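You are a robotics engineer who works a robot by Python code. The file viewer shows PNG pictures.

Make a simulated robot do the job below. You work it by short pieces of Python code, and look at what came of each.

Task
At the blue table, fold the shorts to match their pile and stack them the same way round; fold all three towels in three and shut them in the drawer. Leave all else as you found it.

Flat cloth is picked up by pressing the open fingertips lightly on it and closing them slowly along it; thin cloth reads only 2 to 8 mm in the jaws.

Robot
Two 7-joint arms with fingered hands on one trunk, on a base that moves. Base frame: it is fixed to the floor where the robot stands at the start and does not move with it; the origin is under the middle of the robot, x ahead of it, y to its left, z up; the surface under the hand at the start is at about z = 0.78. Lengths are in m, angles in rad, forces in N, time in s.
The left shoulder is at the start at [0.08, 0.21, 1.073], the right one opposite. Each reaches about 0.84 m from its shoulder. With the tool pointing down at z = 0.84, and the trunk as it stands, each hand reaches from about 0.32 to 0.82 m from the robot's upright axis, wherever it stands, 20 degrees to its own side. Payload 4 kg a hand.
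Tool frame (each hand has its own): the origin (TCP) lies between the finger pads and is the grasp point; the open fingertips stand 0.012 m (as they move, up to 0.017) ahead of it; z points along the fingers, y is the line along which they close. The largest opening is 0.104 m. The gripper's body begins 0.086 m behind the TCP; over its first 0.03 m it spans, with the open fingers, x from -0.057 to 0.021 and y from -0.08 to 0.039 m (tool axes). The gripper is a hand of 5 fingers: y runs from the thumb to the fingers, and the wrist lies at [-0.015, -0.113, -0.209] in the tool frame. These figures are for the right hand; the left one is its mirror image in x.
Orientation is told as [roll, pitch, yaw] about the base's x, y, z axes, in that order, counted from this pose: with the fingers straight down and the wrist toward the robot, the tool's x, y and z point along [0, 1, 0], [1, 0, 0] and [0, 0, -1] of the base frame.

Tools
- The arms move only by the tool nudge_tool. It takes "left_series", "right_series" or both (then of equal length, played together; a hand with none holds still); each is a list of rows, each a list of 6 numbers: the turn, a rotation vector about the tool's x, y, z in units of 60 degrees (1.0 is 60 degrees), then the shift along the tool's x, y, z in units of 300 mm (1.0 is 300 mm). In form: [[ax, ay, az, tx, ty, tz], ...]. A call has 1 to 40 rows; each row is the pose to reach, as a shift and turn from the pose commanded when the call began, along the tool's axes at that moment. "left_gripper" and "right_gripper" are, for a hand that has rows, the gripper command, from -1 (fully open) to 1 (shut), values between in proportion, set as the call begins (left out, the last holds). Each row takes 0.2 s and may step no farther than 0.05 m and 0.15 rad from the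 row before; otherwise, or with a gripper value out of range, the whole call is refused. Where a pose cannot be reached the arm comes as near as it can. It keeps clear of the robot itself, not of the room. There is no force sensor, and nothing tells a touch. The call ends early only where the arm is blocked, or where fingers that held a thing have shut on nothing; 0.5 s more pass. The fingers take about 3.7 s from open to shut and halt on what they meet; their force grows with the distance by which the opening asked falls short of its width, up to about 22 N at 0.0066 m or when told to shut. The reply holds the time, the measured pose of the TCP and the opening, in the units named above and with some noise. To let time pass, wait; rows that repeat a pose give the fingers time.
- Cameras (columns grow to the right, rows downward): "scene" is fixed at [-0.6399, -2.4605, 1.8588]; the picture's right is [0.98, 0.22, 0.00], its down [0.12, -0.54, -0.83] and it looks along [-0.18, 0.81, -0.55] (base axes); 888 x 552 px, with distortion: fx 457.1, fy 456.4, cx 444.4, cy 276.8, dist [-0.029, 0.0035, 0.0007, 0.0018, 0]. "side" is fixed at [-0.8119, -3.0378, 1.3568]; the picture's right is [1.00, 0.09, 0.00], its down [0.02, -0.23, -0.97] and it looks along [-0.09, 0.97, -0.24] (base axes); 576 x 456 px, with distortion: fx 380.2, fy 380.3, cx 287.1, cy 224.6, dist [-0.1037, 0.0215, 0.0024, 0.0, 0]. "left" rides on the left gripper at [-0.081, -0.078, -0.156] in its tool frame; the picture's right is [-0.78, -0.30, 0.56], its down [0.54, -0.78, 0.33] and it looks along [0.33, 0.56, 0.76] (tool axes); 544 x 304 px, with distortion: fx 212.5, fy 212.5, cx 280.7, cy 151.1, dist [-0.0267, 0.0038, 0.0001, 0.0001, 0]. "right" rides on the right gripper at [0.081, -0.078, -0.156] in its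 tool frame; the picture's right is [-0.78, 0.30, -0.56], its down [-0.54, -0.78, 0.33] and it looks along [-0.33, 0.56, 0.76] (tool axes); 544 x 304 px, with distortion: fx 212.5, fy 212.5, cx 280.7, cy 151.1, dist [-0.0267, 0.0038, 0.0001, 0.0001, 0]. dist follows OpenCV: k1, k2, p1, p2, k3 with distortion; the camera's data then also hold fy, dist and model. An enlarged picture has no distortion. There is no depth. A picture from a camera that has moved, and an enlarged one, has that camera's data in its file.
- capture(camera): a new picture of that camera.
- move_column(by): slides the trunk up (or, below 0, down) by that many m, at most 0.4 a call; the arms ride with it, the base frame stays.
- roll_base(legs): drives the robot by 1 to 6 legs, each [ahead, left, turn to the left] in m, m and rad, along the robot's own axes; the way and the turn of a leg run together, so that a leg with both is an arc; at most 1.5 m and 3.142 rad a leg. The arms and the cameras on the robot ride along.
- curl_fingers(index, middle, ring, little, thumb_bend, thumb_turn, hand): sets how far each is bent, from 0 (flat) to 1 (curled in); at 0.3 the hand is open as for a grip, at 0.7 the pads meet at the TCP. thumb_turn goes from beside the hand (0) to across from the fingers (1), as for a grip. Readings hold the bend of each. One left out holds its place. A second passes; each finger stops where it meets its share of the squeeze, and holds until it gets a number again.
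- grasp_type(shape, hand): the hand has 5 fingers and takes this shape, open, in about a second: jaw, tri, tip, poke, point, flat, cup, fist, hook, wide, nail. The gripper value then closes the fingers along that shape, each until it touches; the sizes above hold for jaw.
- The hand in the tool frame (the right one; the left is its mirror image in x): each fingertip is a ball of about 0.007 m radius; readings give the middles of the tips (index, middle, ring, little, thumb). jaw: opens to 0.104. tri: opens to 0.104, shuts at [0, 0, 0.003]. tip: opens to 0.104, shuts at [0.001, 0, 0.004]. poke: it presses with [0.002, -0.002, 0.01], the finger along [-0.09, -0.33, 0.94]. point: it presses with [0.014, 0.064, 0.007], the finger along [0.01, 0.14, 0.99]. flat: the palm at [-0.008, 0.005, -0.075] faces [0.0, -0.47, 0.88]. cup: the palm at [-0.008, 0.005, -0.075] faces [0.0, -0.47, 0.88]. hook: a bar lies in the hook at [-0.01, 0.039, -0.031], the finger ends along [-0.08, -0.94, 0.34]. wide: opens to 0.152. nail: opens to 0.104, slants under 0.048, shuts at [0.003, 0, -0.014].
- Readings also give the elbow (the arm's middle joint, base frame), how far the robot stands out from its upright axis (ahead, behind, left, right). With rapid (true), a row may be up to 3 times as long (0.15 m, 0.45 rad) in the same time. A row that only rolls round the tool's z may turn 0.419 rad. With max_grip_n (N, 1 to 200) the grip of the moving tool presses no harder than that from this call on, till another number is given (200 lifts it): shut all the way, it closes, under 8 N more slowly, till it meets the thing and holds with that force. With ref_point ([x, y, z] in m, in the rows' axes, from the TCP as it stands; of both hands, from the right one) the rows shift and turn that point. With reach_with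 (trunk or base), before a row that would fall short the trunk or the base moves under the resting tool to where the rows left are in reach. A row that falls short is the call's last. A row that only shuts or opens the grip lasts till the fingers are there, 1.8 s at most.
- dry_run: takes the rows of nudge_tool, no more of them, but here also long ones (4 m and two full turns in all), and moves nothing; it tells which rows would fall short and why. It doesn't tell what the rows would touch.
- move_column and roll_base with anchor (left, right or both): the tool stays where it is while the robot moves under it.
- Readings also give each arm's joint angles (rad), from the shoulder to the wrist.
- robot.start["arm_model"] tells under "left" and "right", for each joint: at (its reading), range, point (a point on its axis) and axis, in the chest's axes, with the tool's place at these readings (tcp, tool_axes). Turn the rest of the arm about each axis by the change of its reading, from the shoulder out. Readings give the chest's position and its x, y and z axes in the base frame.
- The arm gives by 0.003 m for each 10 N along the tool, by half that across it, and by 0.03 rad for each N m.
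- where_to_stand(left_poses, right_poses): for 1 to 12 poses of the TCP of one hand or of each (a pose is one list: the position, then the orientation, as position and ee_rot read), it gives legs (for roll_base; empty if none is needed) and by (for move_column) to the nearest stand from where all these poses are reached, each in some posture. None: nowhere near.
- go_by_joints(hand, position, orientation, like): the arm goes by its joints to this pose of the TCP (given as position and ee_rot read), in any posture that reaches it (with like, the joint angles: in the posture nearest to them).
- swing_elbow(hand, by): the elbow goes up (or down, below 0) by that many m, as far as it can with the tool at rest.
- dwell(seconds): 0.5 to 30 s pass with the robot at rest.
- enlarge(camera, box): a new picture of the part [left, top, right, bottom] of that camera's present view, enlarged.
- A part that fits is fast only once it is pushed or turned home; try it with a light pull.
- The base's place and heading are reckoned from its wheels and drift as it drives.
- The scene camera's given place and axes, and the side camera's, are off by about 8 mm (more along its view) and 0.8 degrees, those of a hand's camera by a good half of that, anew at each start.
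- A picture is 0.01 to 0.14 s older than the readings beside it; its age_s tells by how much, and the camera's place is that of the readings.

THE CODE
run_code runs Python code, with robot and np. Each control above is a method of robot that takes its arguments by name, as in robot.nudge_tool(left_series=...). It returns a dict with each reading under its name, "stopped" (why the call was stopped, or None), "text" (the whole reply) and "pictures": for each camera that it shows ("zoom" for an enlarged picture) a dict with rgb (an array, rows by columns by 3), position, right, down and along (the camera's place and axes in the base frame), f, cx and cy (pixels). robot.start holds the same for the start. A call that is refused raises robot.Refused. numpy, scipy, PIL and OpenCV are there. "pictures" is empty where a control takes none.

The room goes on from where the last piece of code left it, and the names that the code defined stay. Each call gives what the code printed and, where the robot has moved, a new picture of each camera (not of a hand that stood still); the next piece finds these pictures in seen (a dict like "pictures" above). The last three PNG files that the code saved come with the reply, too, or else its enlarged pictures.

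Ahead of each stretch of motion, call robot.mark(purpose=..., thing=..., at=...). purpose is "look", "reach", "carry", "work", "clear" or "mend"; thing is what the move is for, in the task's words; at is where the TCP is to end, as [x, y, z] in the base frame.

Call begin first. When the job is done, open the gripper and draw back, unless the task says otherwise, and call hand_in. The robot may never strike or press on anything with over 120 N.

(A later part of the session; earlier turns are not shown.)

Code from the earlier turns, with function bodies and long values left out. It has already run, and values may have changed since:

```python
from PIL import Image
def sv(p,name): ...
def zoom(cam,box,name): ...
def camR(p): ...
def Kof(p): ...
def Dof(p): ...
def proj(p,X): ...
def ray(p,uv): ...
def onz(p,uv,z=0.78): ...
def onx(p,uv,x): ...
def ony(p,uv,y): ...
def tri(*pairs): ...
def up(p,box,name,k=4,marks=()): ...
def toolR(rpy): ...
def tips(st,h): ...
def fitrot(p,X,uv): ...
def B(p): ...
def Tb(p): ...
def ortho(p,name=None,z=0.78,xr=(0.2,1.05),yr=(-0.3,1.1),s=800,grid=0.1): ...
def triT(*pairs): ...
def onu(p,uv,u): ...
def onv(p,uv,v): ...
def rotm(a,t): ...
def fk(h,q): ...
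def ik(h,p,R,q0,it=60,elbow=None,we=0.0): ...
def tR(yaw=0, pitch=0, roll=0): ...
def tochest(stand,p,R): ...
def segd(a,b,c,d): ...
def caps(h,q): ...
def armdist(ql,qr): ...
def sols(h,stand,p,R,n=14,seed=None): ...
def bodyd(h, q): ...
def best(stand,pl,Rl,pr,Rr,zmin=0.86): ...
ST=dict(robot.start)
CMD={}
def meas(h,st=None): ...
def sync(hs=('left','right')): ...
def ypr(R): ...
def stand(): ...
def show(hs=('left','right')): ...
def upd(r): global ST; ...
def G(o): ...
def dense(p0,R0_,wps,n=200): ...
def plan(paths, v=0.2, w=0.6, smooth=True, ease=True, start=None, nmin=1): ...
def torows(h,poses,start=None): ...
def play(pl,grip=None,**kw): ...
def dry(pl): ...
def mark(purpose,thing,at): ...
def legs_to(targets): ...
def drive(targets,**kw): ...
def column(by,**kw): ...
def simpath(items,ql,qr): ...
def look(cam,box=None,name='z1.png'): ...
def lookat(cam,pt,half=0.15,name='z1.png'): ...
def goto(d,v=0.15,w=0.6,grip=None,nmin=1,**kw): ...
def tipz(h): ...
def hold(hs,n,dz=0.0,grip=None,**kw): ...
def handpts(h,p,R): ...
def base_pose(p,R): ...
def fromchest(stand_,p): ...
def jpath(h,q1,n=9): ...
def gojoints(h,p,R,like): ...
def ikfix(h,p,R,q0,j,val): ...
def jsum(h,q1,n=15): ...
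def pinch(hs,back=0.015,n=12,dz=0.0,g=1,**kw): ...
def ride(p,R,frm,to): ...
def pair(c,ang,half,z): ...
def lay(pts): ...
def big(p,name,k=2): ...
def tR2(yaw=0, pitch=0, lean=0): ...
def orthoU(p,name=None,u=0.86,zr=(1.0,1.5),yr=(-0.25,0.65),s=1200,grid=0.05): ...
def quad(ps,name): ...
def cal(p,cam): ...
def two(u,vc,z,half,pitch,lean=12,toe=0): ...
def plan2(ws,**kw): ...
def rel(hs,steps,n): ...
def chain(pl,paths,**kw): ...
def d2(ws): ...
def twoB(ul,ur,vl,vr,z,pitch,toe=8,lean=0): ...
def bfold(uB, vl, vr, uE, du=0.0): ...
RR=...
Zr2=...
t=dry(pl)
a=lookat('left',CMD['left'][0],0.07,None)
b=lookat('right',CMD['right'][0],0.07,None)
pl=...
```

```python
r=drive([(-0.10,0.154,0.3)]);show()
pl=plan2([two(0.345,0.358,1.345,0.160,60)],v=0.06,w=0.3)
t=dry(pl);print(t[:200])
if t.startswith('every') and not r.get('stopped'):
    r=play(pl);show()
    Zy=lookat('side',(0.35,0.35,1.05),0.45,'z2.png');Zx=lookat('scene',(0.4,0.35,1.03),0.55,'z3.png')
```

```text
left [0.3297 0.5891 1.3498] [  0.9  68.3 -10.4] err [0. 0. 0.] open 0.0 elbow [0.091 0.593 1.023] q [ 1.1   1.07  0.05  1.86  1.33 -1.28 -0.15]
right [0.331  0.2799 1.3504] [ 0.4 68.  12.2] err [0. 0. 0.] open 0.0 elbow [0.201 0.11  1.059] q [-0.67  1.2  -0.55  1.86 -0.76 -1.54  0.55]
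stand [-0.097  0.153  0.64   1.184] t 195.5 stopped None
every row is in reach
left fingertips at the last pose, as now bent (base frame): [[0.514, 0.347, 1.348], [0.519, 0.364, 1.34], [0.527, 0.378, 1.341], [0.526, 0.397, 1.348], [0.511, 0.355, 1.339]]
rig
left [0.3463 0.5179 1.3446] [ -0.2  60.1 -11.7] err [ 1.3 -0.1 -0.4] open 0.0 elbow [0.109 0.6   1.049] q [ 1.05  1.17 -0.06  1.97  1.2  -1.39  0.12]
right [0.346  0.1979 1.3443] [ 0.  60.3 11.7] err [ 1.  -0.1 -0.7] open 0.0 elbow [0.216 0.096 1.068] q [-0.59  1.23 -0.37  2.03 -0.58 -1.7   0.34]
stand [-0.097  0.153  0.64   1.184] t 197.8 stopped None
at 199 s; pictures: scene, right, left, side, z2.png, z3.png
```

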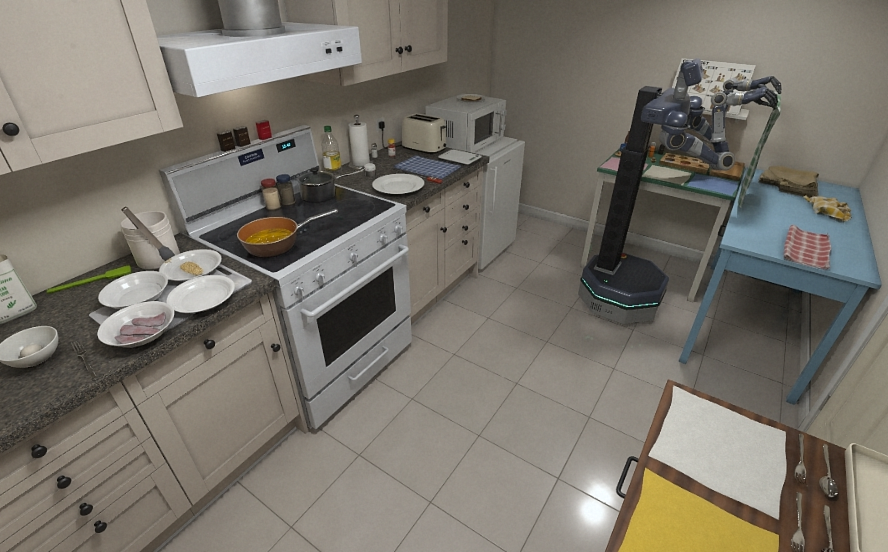

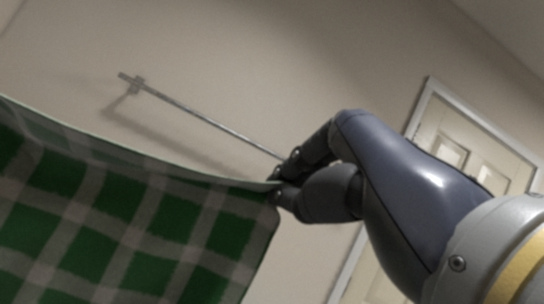

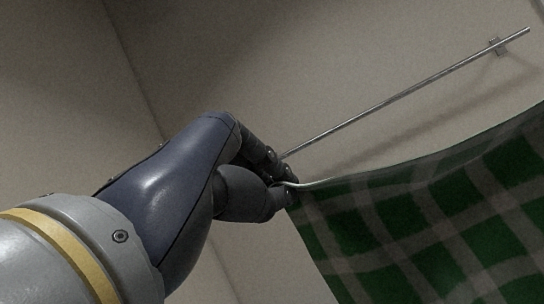

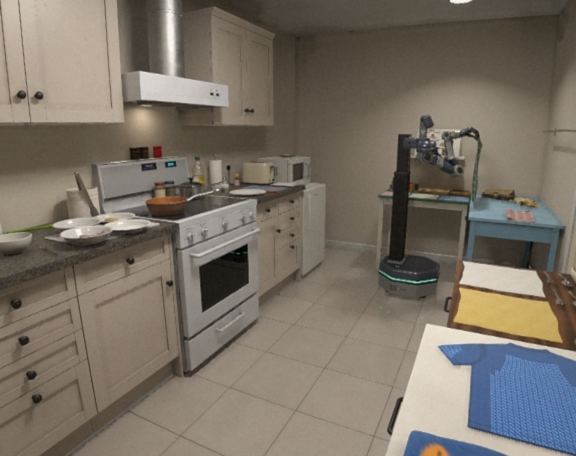

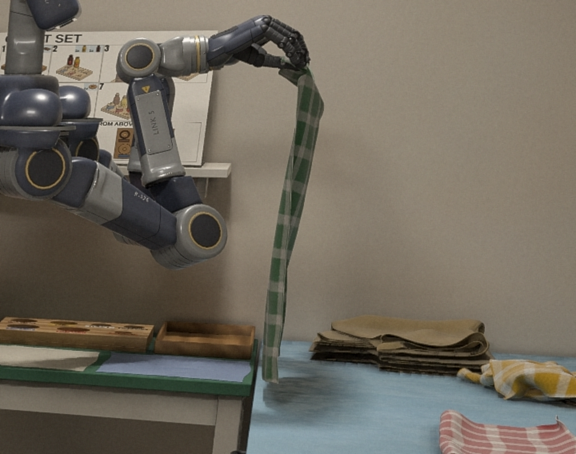

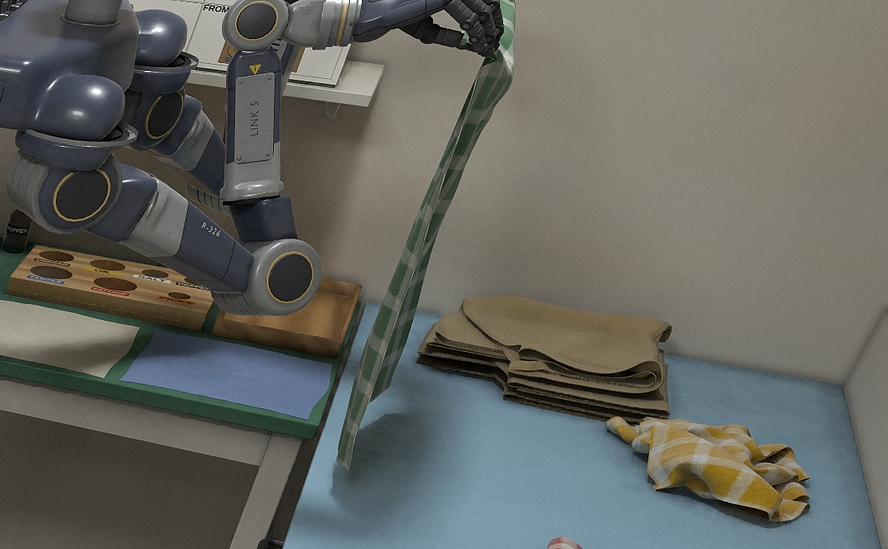

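```python
print(triT((Zy,(275,384)),(Zx,(348,470))),onv(Zy,(275,384),0.175))
mark('work','green towel',(0.57,0.518,0.812))
pl=plan2([two(0.352,0.358,1.318,0.160,58),two(0.44,0.358,1.262,0.161,53),two(0.55,0.358,1.185,0.161,47),two(0.635,0.358,1.085,0.161,42)],v=0.13)
t=dry(pl);print(t[:200])
if t.startswith('every'):
    r=play(pl);show()
    Zx=lookat('scene',(0.53,0.35,0.88),0.33,'z3.png')
    ortho(Zx,'o1.png',z=0.783,xr=(0.28,0.8),yr=(0.1,0.65),s=1200,grid=0.05);
```

```text
(array([0.375, 0.188, 0.818]), array([0.0051, 0.0051])) [0.37  0.175 0.82 ]
every row is in reach
left fingertips at the last pose, as now bent (base frame): [[0.785, 0.241, 1.086], [0.788, 0.26, 1.079], [0.796, 0.274, 1.08], [0.798, 0.292, 1.088], [0.78, 0.251, 1.079]]
right
left [0.636  0.5191 1.0842] [  0.   42.2 -12.2] err [ 1.   0.1 -0.8] open 0.0 elbow [0.165 0.515 1.001] q [ 0.64  0.98 -0.37  1.14  0.98 -0.79 -0.4 ]
right [0.6356 0.1965 1.0841] [ 0.2 42.2 11.9] err [ 0.6 -0.5 -0.9] open 0.0 elbow [0.2   0.01  0.987] q [-0.3   0.92 -0.19  1.21 -0.31 -0.79  0.58]
stand [-0.097  0.153  0.64   1.183] t 203.9 stopped None
at 204 s; pictures: scene, right, left, side, z3.png, o1.png
```

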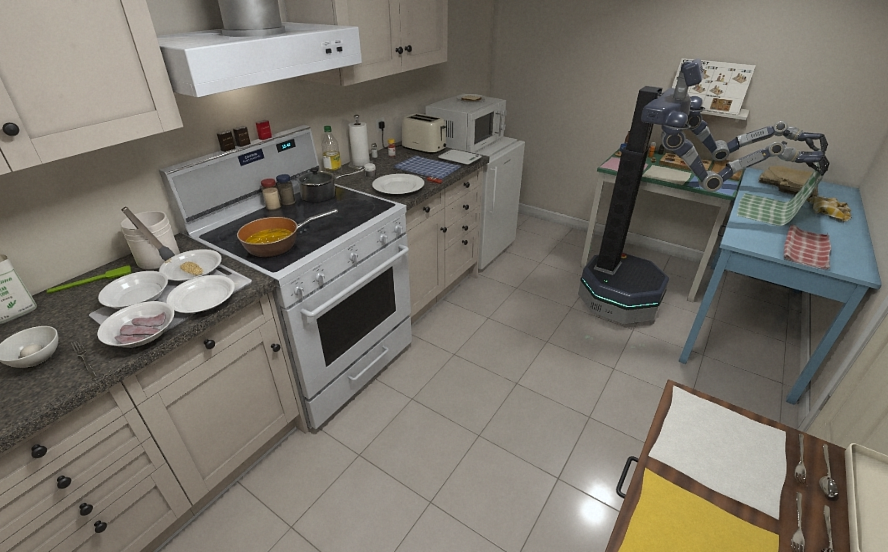

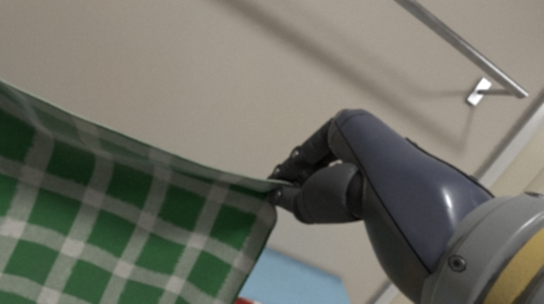

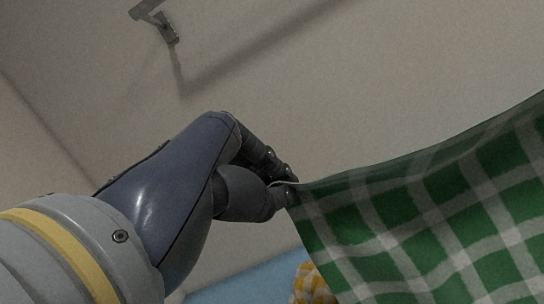

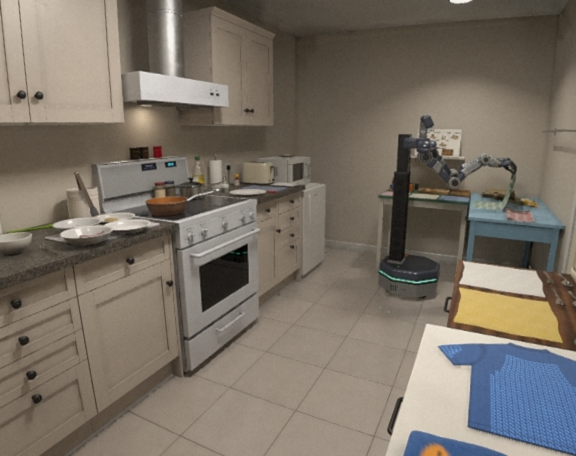

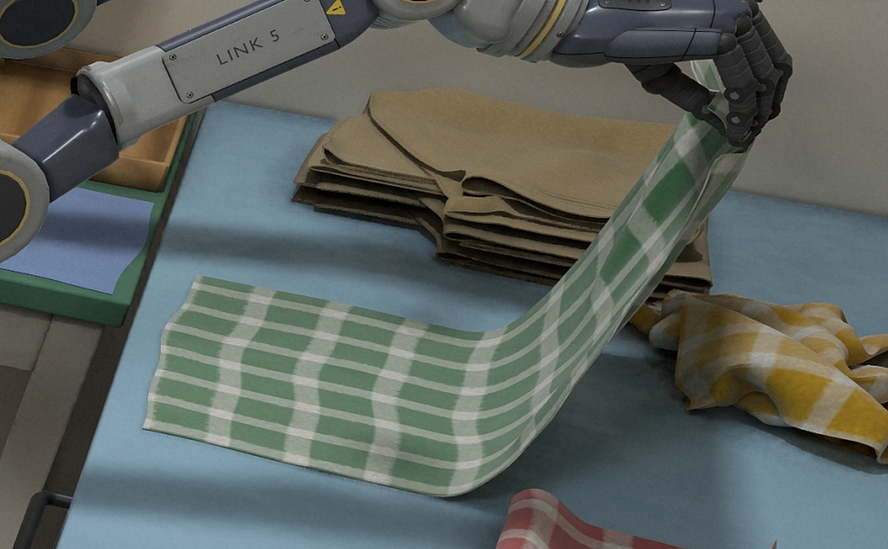

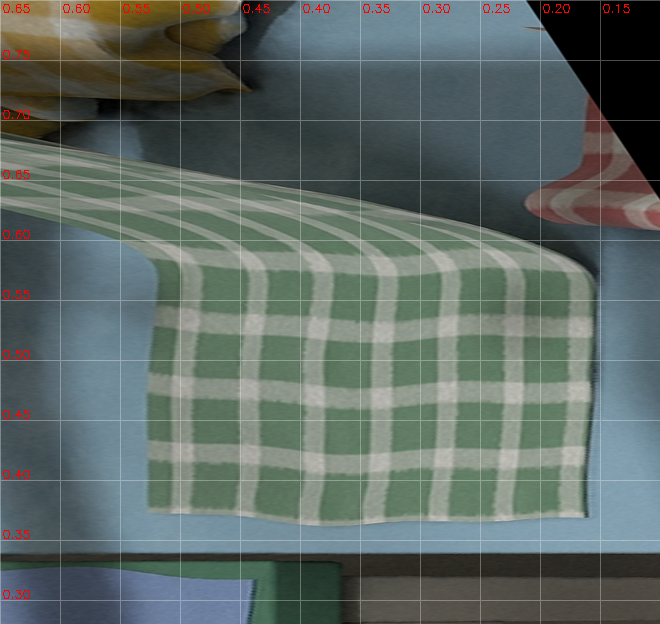

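```python
show()
```

```text
left [0.636  0.5191 1.0842] [  0.   42.2 -12.2] err [ 1.   0.1 -0.8] open 0.0 elbow [0.165 0.515 1.001] q [ 0.64  0.98 -0.37  1.14  0.98 -0.79 -0.4 ]
right [0.6356 0.1965 1.0841] [ 0.2 42.2 11.9] err [ 0.6 -0.5 -0.9] open 0.0 elbow [0.2   0.01  0.987] q [-0.3   0.92 -0.19  1.21 -0.31 -0.79  0.58]
stand [-0.097  0.153  0.64   1.183] t 203.9 stopped None
at 204 s; pictures: none, as the robot has not moved
```

```python
ps=look('scene',None,'z1.png');pd=look('side',None,None);pl_=look('left',None,None);pr_=look('right',None,None)
quad([pl_,pr_,pd],'z2.png')
z=lookat('scene',(0.6,0.35,0.85),0.55,'z3.png') if False else None
print(proj(ps,B(np.array([[0.6,0.35,0.85]]))))
```

```text
tile 576 456
[[793.02325063 202.10330484]]
at 204 s; pictures: z1.png, z2.png
```

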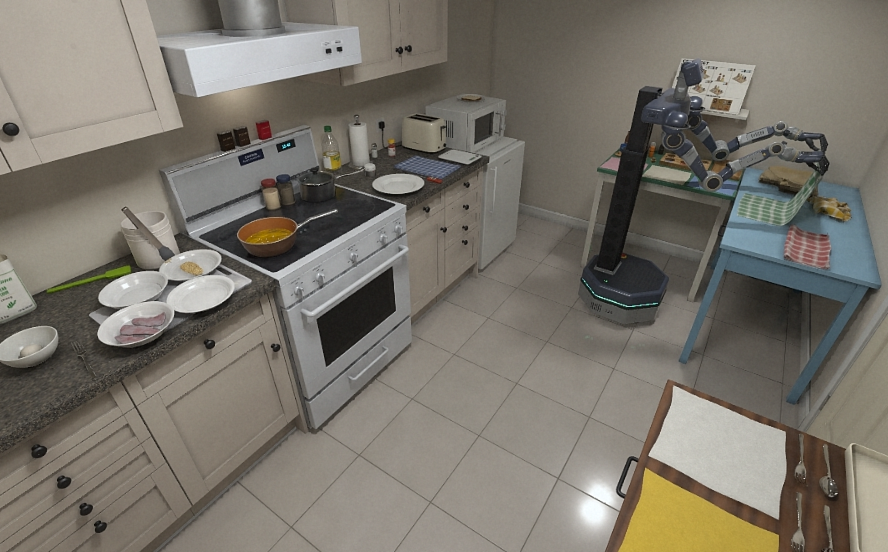

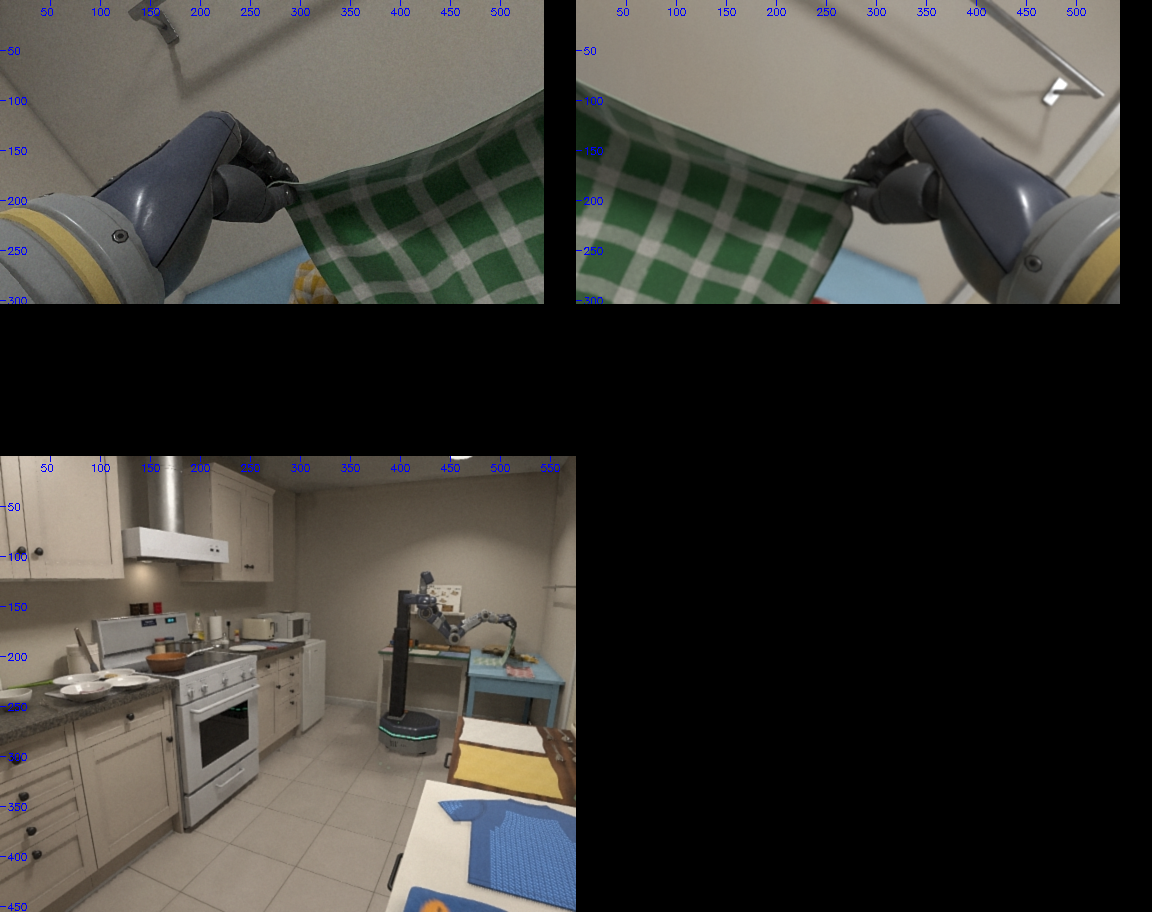

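```python
z=look('scene',[700,130,888,290],'z1.png')
ortho(z,'z2.png',z=0.785,xr=(0.3,1.0),yr=(-0.3,1.05),s=800)
z2=look('side',[440,180,576,288],'z3.png')
```

```text
at 204 s; pictures: z1.png, z2.png, z3.png
```

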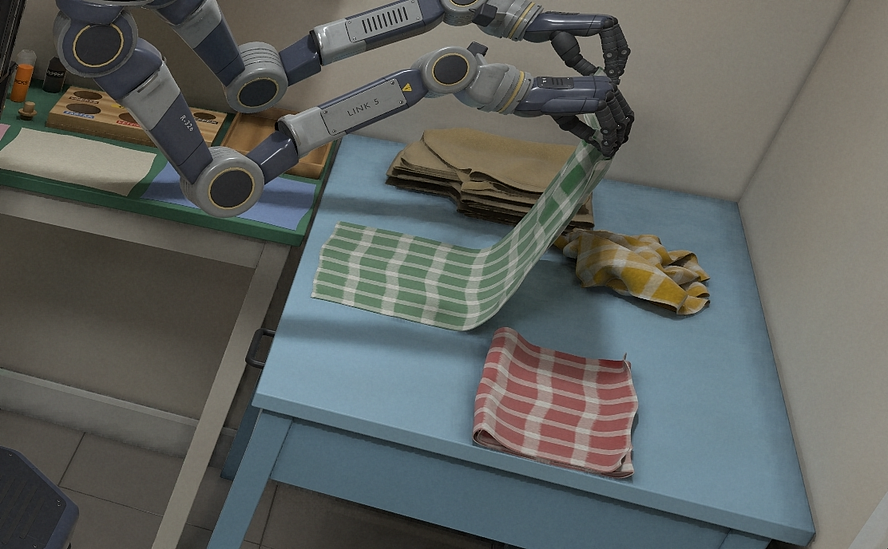

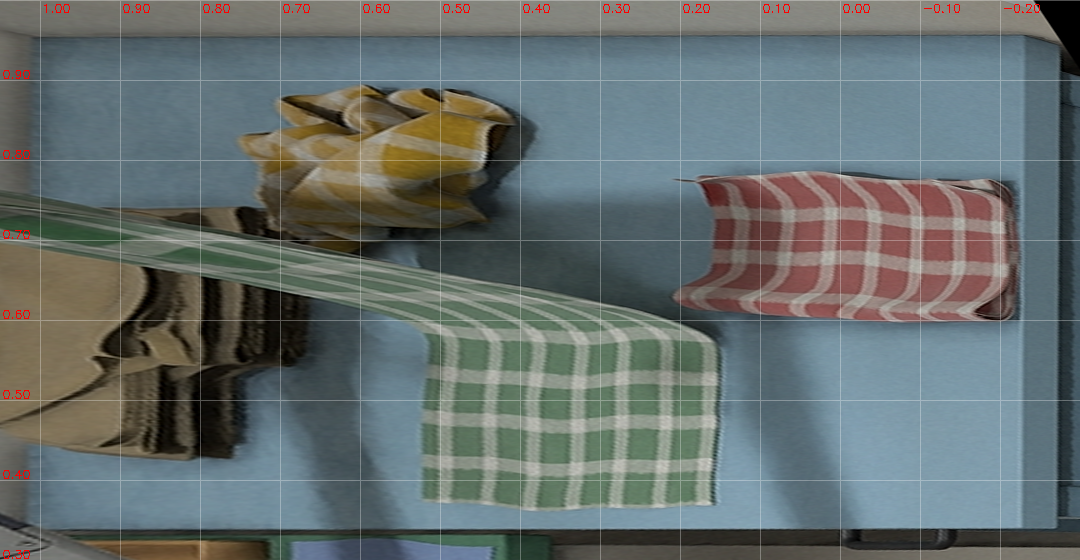

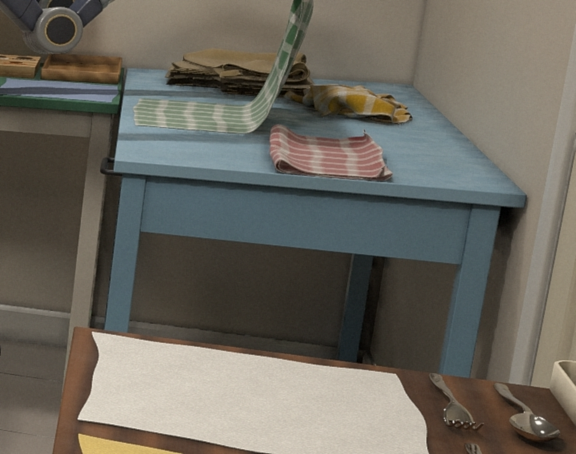

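```python
vc=0.358;hf=0.161
ws=[two(0.685,vc,1.02,hf,40),two(0.712,vc,0.955,hf,38),two(0.685,vc,0.91,hf,36),two(0.64,vc,0.868,hf,34),two(0.605,vc,0.83,hf,33),two(0.592,vc,0.812,hf,32)]
pl=plan2(ws,v=0.14)
print(len(pl['left']));print(dry(pl))
for h in ['left','right']:
    p,R=pl[h][-1]
    print(h,p,R.round(2))
```

```text
14
every row is in reach
left fingertips at the last pose, as now bent (base frame): [[0.746, 0.258, 0.812], [0.748, 0.276, 0.807], [0.755, 0.29, 0.806], [0.758, 0.308, 0.815], [0.74, 0.267, 0.807]]
right fingertips at the last pose, as now bent (base frame): [[0.633, -0.029, 0.811], [0.627, -0.046, 0.808], [0.618, -0.061, 0.806], [0.608, -0.075, 0.815], [0.623, -0.033, 0.807]]
left [0.592 0.519 0.812] [[ 0.11  0.85  0.52]
 [ 0.98 -0.   -0.21]
 [-0.18  0.53 -0.83]]
right [0.592 0.197 0.812] [[-0.11  0.85  0.52]
 [ 0.98  0.    0.21]
 [ 0.18  0.53 -0.83]]
at 204 s; pictures: scene, side
```

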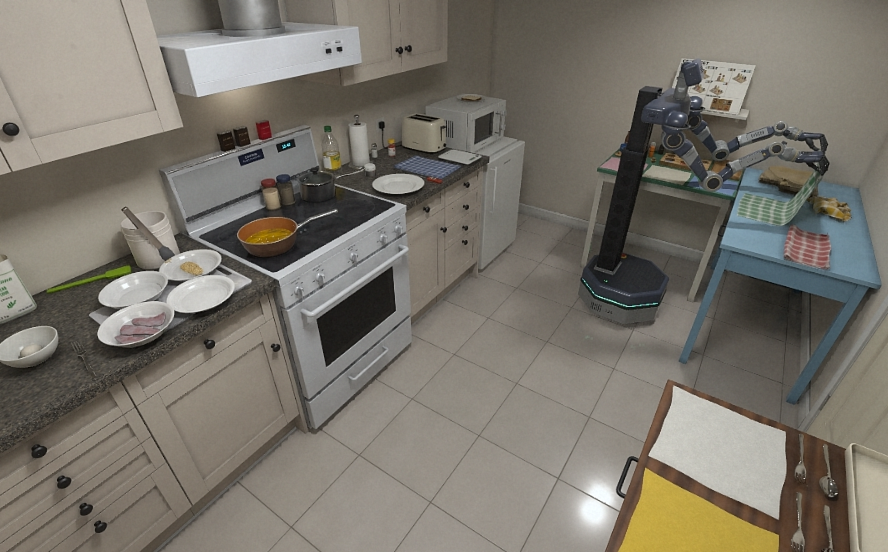

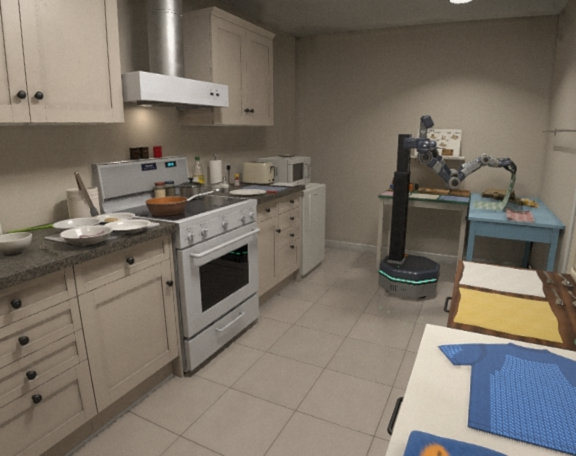

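```python
mark('work','green towel',(0.592,0.358,0.812))
r=play(pl);show()
z=look('scene',[700,130,888,290],'z1.png')
ortho(z,'z2.png',z=0.785,xr=(0.3,1.0),yr=(-0.3,1.05),s=800)
z2=look('side',[450,180,560,267],'z3.png')
```

```text
left [0.5924 0.5201 0.8121] [  0.1  31.9 -12. ] err [0.4 1.1 0.1] open 0.0 elbow [0.108 0.465 0.932] q [ 0.61  0.64 -0.3   0.86  1.26 -0.61 -1.02]
right [0.593  0.1968 0.8115] [ 0.2 32.1 11.9] err [ 1.  -0.2 -0.5] open 0.0 elbow [0.119 0.002 0.922] q [-0.4   0.58 -0.07  0.93 -0.72 -0.4   1.  ]
stand [-0.097  0.153  0.64   1.184] t 208.1 stopped None
at 208 s; pictures: scene, right, left, side, z1.png, z2.png, z3.png
```

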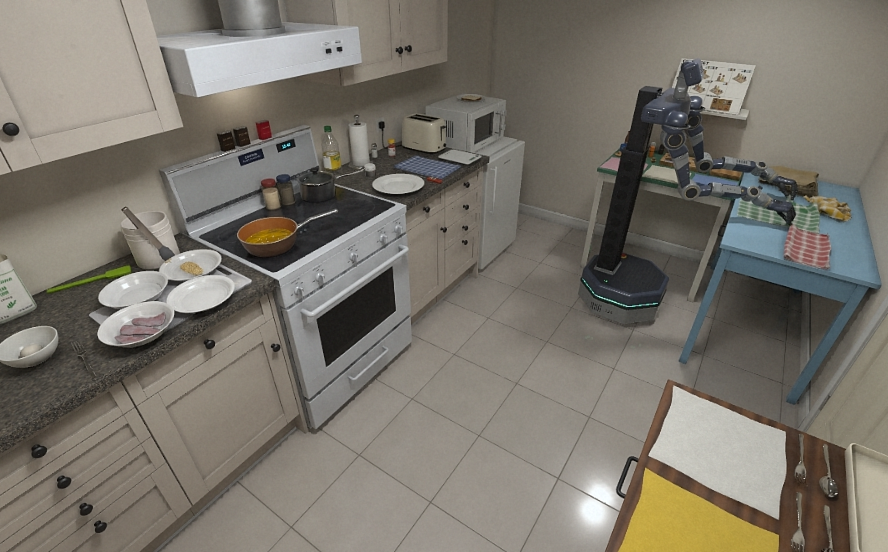

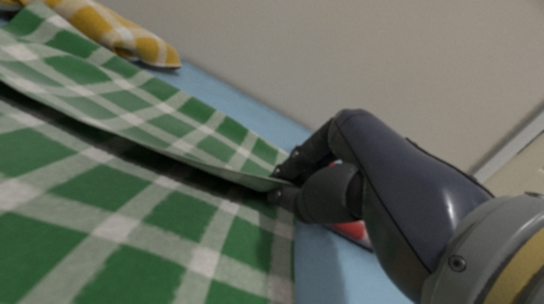

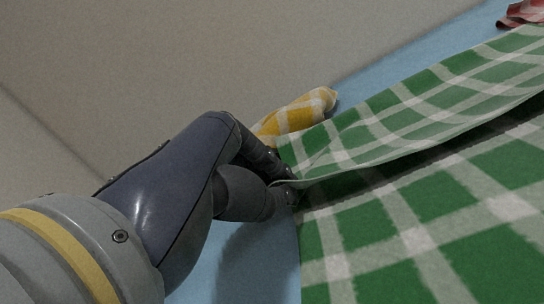

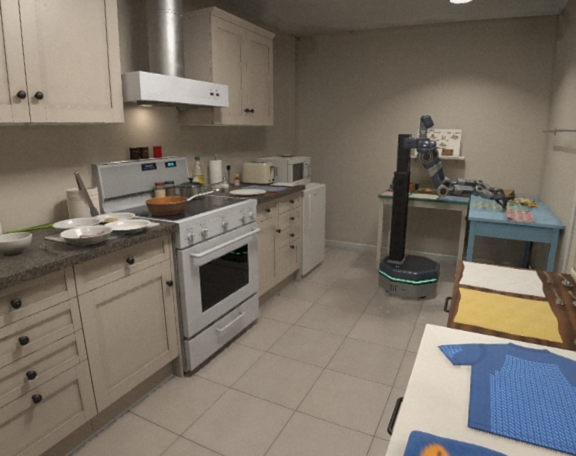

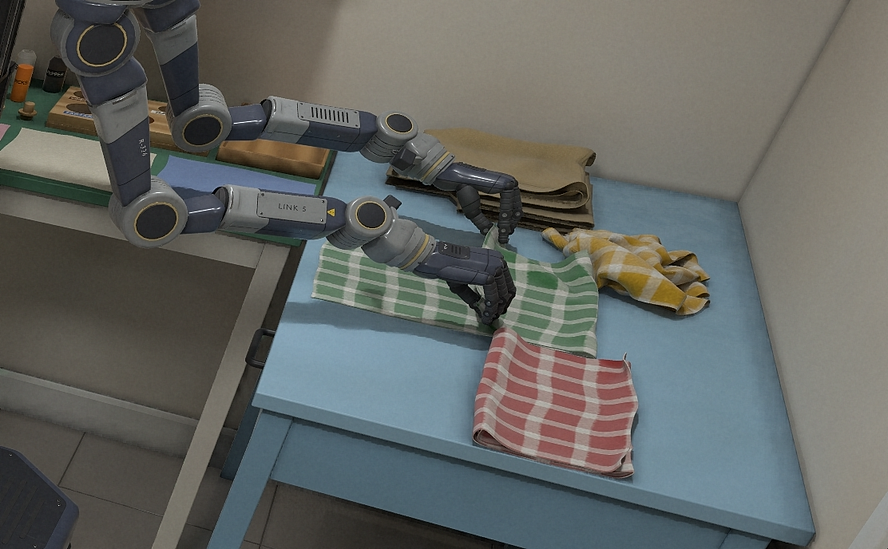

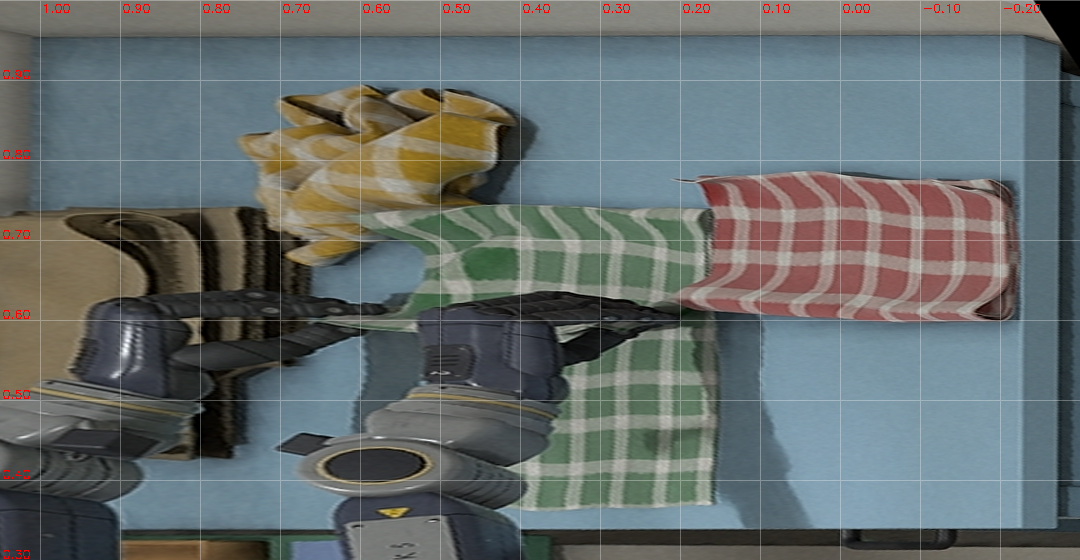

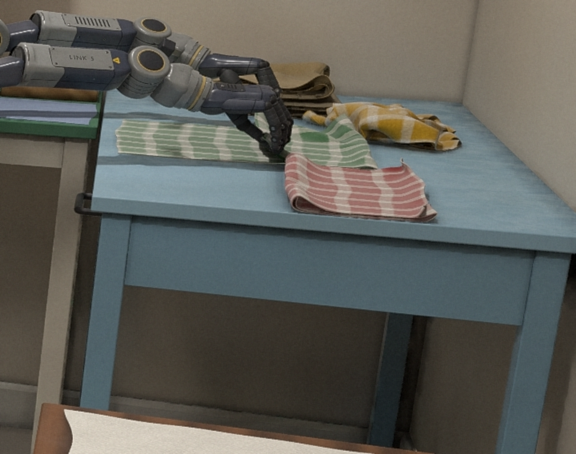

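```python
S0=stand();S1=(0.03,0.28,0.0,S0[3])
pre=twoB(0.39,0.39,0.519,0.197,0.86,8)
pre0=[ride(p,R,S1,S0) for p,R in pre]
pl=rel(['left','right'],(-0.008,0,0.004),5)
w1=two(0.55,0.358,0.835,0.161,30,lean=10)
w2=((0.44,0.48,0.865),tR(-4,22,-6)),((0.44,0.16,0.865),tR(4,22,6))
pl=chain(pl,d2([w1,w2,tuple(pre0)]),v=0.2)
print(len(pl['left']),dry(pl)[:200])
ql=np.array(ST['left_joint angles']);qr=np.array(ST['right_joint angles'])
items=[(S0,*pl['left'][i],*pl['right'][i]) for i in range(4,len(pl['left']),2)]+[(S0,*pl['left'][-1],*pl['right'][-1])]
for w in [twoB(0.375,0.375,0.519,0.197,0.79,1.5)]+bfold(0.395,0.519,0.197,0.69):
    items.append((S1,np.array(w[0][0]),w[0][1],np.array(w[1][0]),w[1][1]))
simpath(items,ql,qr)
```

```text
15 every row is in reach
left fingertips at the last pose, as now bent (base frame): [[0.391, 0.265, 0.856], [0.393, 0.285, 0.857], [0.401, 0.298, 0.859], [0.409, 0.311, 0.872], [0.385, 0.276, 0.856]]
ri
[0.58 0.52 0.82] [0.58 0.2  0.82] err 0.000 0.000 arm 0.168 body 0.262 elz 0.93 0.92 [ 0.6  0.6 -0.3  0.9  1.2 -0.6 -1. ] [-0.4  0.6 -0.1  1.  -0.7 -0.4  1. ]
[0.53 0.52 0.84] [0.53 0.2  0.84] err 0.000 0.000 arm 0.156 body 0.247 elz 0.91 0.91 [ 0.8  0.5 -0.4  1.2  0.9 -0.8 -0.7] [-0.4  0.4 -0.1  1.3 -0.5 -0.7  0.8]
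[0.46 0.49 0.86] [0.46 0.17 0.86] err 0.000 0.000 arm 0.152 body 0.221 elz 0.89 0.89 [ 0.8  0.3 -0.4  1.6  0.7 -1.  -0.5] [-0.4  0.3 -0.2  1.6 -0.4 -0.9  0.6]
[0.39 0.46 0.86] [0.39 0.14 0.86] err 0.000 0.000 arm 0.144 body 0.186 elz 0.88 0.88 [ 0.9  0.1 -0.4  1.9  0.6 -1.2 -0.5] [-0.4  0.1 -0.2  1.9 -0.3 -1.1  0.5]
[0.31 0.42 0.86] [0.32 0.1  0.86] err 0.000 0.000 arm 0.136 body 0.141 elz 0.89 0.89 [ 0.9 -0.1 -0.4  2.1  0.5 -1.3 -0.6] [-0.4 -0.1 -0.2  2.1 -0.3 -1.2  0.4]
[0.26 0.4  0.86] [0.26 0.07 0.86] err 0.000 0.000 arm 0.129 body 0.094 elz 0.91 0.90 [ 0.9 -0.3 -0.4  2.3  0.4 -1.4 -0.7] [-0.4 -0.2 -0.2  2.3 -0.3 -1.3  0.3]
[0.26 0.4  0.86] [0.26 0.07 0.86] err 0.000 0.000 arm 0.129 body 0.094 elz 0.91 0.90 [ 0.9 -0.3 -0.4  2.3  0.4 -1.4 -0.7] [-0.4 -0.2 -0.2  2.3 -0.3 -1.3  0.3]
[0.38 0.52 0.79] [0.38 0.2  0.79] err 0.000 0.000 arm 0.125 body 0.077 elz 0.92 0.90 [ 0.9 -0.4 -0.4  2.2  0.3 -1.3 -0.7] [-0.4 -0.3 -0.2  2.1 -0.3 -1.2  0.4]
[0.41 0.52 0.82] [0.41 0.2  0.82] err 0.000 0.000 arm 0.123 body 0.121 elz 0.89 0.89 [ 0.9 -0.2 -0.5  2.1  0.2 -1.4 -0.5] [-0.3 -0.1 -0.1  2.1 -0.2 -1.3  0.3]
[0.51 0.52 0.91] [0.51 0.2  0.91] err 0.000 0.000 arm 0.123 body 0.242 elz 0.91 0.90 [ 0.8  0.5 -0.7  1.9  0.4 -1.6 -0. ] [-0.3  0.4 -0.   1.9 -0.1 -1.7  0.1]
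[0.57 0.52 0.91] [0.57 0.2  0.91] err 0.000 0.000 arm 0.122 body 0.271 elz 0.94 0.92 [ 0.6  0.7 -0.7  1.7  0.4 -1.6  0. ] [-0.2  0.6 -0.   1.6 -0.1 -1.6  0.1]
[0.66 0.52 0.83] [0.66 0.2  0.83] err 0.000 0.000 arm 0.117 body 0.283 elz 0.97 0.96 [ 0.5  0.8 -0.7  1.1  0.5 -1.3  0. ] [-0.2  0.8 -0.   1.  -0.  -1.3  0.1]
[0.69 0.52 0.81] [0.69 0.2  0.81] err 0.000 0.000 arm 0.114 body 0.287 elz 1.00 0.99 [ 0.3  1.  -0.7  0.8  0.5 -1.2 -0. ] [-0.2  0.9 -0.   0.7 -0.  -1.2  0.1]
at 208 s; pictures: scene, side
```

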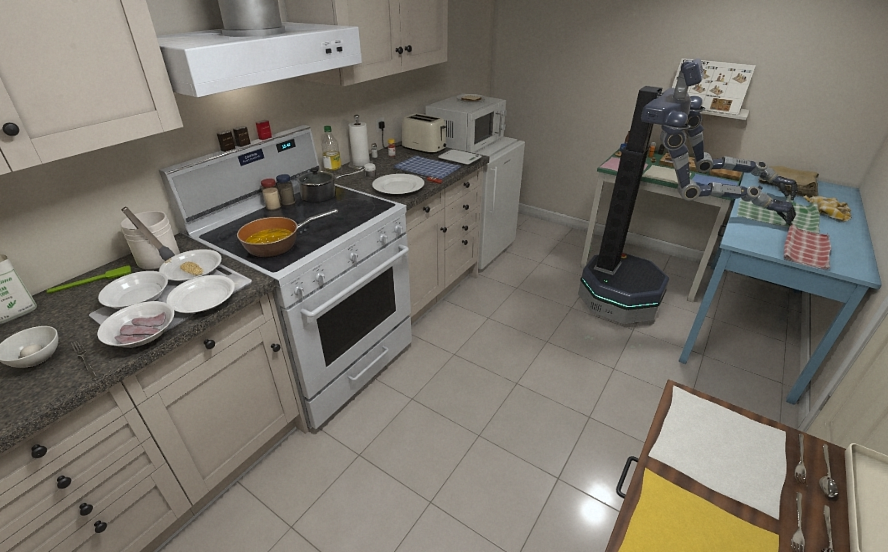

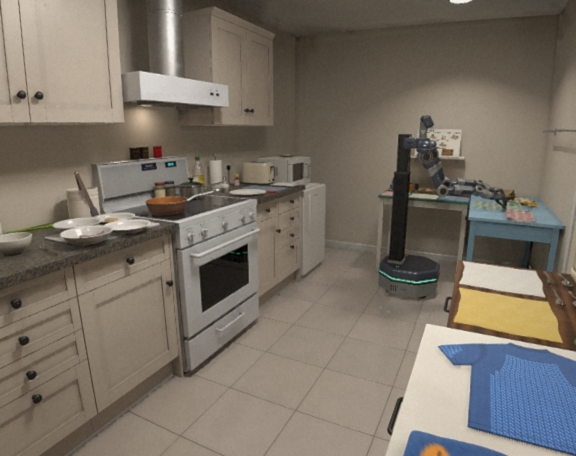

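```python
mark('clear','green towel',(0.26,0.23,0.86))
r=play(pl,grip={'left':G(0.045),'right':G(0.045)});show()
if not r.get('stopped'):
    mark('reach','green towel',(0.39,0.358,0.86))
    r=drive([(0.03,0.28,0.0)]);show()
z=look('scene',[700,130,888,290],'z1.png')
ortho(z,'z2.png',z=0.785,xr=(0.3,1.0),yr=(-0.3,1.05),s=800)
pL=look('left',None,None);pR=look('right',None,None)
a=ortho(pL,None,z=0.783,xr=(0.3,0.8),yr=(0.1,0.62),s=1200,grid=0.05);b=ortho(pR,None,z=0.783,xr=(0.3,0.8),yr=(0.1,0.62),s=1200,grid=0.05)
Image.fromarray(np.hstack([a,b])).save('z3.png')
```

```text
left [0.2602 0.3961 0.8592] [-7.2  7.9  0.1] err [ 0.3 -0.3 -0.8] open 0.0443 elbow [-0.098  0.285  0.905] q [ 0.86 -0.32 -0.38  2.31  0.35 -1.38 -0.63]
right [0.2645 0.0741 0.8589] [8.6 7.9 0.1] err [ 0.9 -0.3 -1.1] open 0.0439 elbow [-0.097 -0.093  0.897] q [-0.39 -0.23 -0.15  2.27 -0.31 -1.3   0.35]
stand [-0.097  0.153  0.64   1.184] t 212.4 stopped None
left [0.3853 0.5199 0.8596] [-7.6  7.9  0.1] err [0. 0. 0.] open 0.0443 elbow [0.026 0.411 0.904] q [ 0.86 -0.31 -0.38  2.31  0.35 -1.38 -0.63]
right [0.3872 0.1978 0.8591] [8.3 8.  0.1] err [0. 0. 0.] open 0.0439 elbow [0.025 0.034 0.897] q [-0.39 -0.23 -0.15  2.27 -0.31 -1.3   0.35]
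stand [0.027 0.282 0.36  1.184] t 214.5 stopped None
at 215 s; pictures: scene, right, left, side, z1.png, z2.png, z3.png
```

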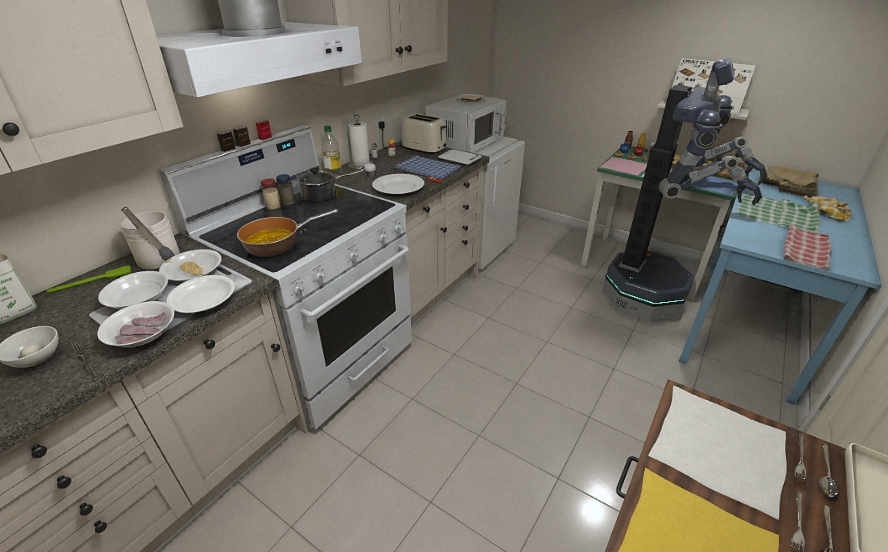

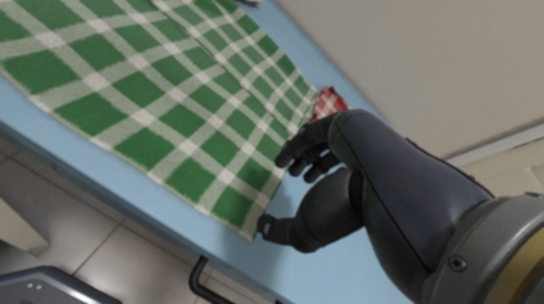

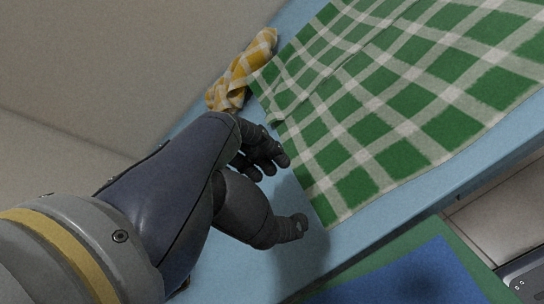

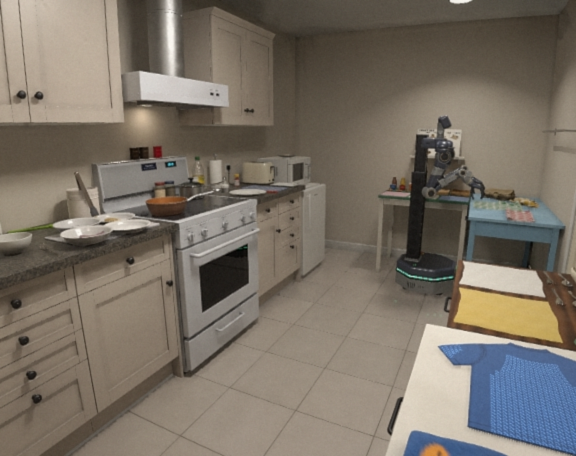

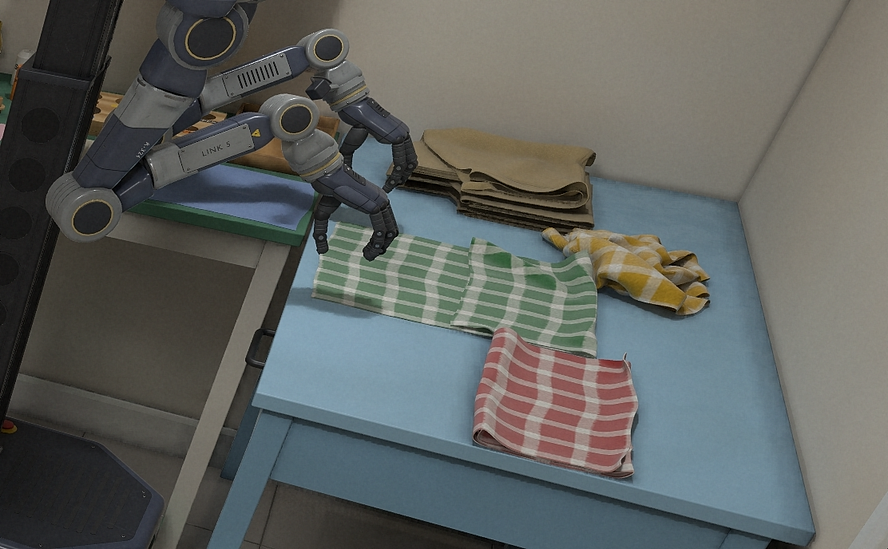

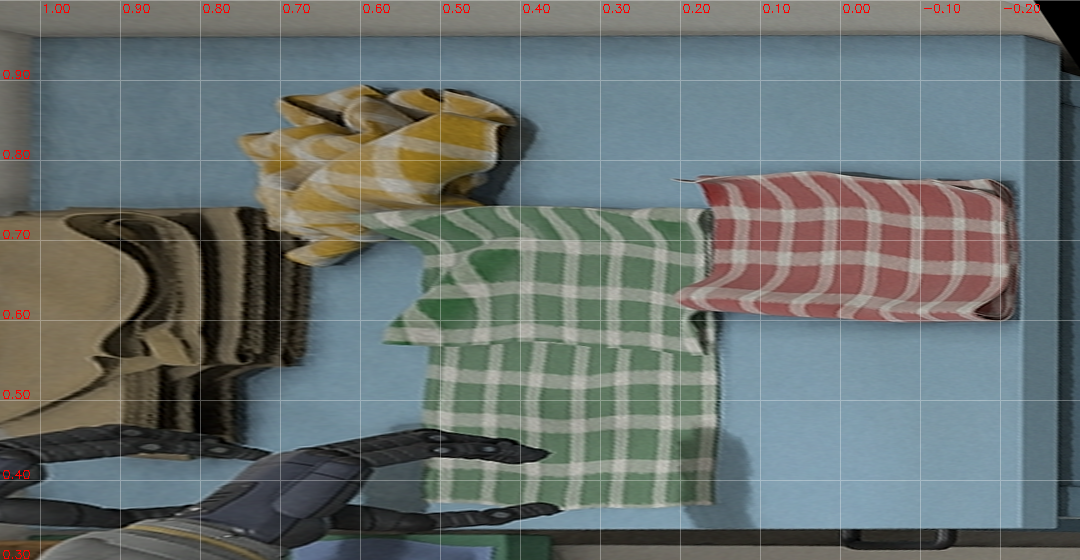

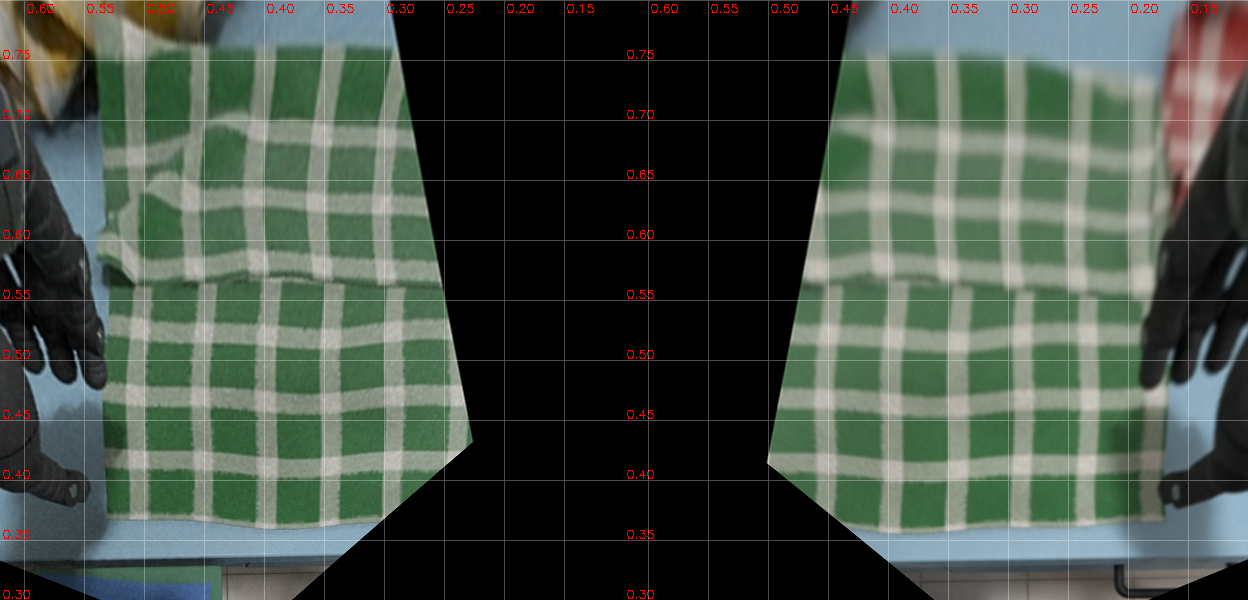

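```python
vl,vr=0.511,0.193
ws=[twoB(0.3825,0.3825,vl,vr,0.815,2.5),twoB(0.3815,0.3815,vl,vr,0.7905,1.5)]
pl=plan2(ws,v=0.08)
t=dry(pl);print(t[:60])
if t.startswith('every'):
    mark('reach','green towel',(0.3815,0.352,0.7905))
    r=play(pl);show();print(tipz('left'),tipz('right'))
    if not r.get('stopped'):
        r=pinch(['left','right'],back=-0.02,n=10);show()
pL=look('left',None,None);pR=look('right',None,None)
quad([pL,pR],'z1.png')
```

```text
every row is in reach
left fingertips at the last pose, as n
left [0.381  0.5106 0.7926] [-8.   1.4 -0.2] err [-0.5 -0.4  2.1] open 0.0445 elbow [0.013 0.405 0.91 ] q [ 0.82 -0.36 -0.38  2.14  0.26 -1.26 -0.64]
right [0.3813 0.1929 0.7928] [ 7.9  1.4 -0.2] err [-0.2 -0.1  2.3] open 0.0441 elbow [0.013 0.032 0.9  ] q [-0.37 -0.27 -0.12  2.11 -0.26 -1.21  0.35]
stand [0.027 0.282 0.3   1.184] t 216.1 stopped None
[0.7826 0.7823 0.7862 0.7978 0.7817] [0.7821 0.7824 0.7861 0.7988 0.7824]
left [0.4007 0.5079 0.7933] [-8.1  1.5 -0.2] err [-0.6 -0.3  2.8] open 0.0 elbow [0.027 0.423 0.901] q [ 0.8  -0.28 -0.44  2.1   0.23 -1.26 -0.56]
right [0.401  0.1957 0.7933] [ 7.9  1.5 -0.2] err [-0.3 -0.1  2.8] open 0.0 elbow [0.033 0.041 0.894] q [-0.36 -0.2  -0.11  2.06 -0.23 -1.23  0.32]
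stand [0.027 0.282 0.3   1.184] t 218.5 stopped None
tile 544 304
at 219 s; pictures: scene, right, left, side, z1.png
```

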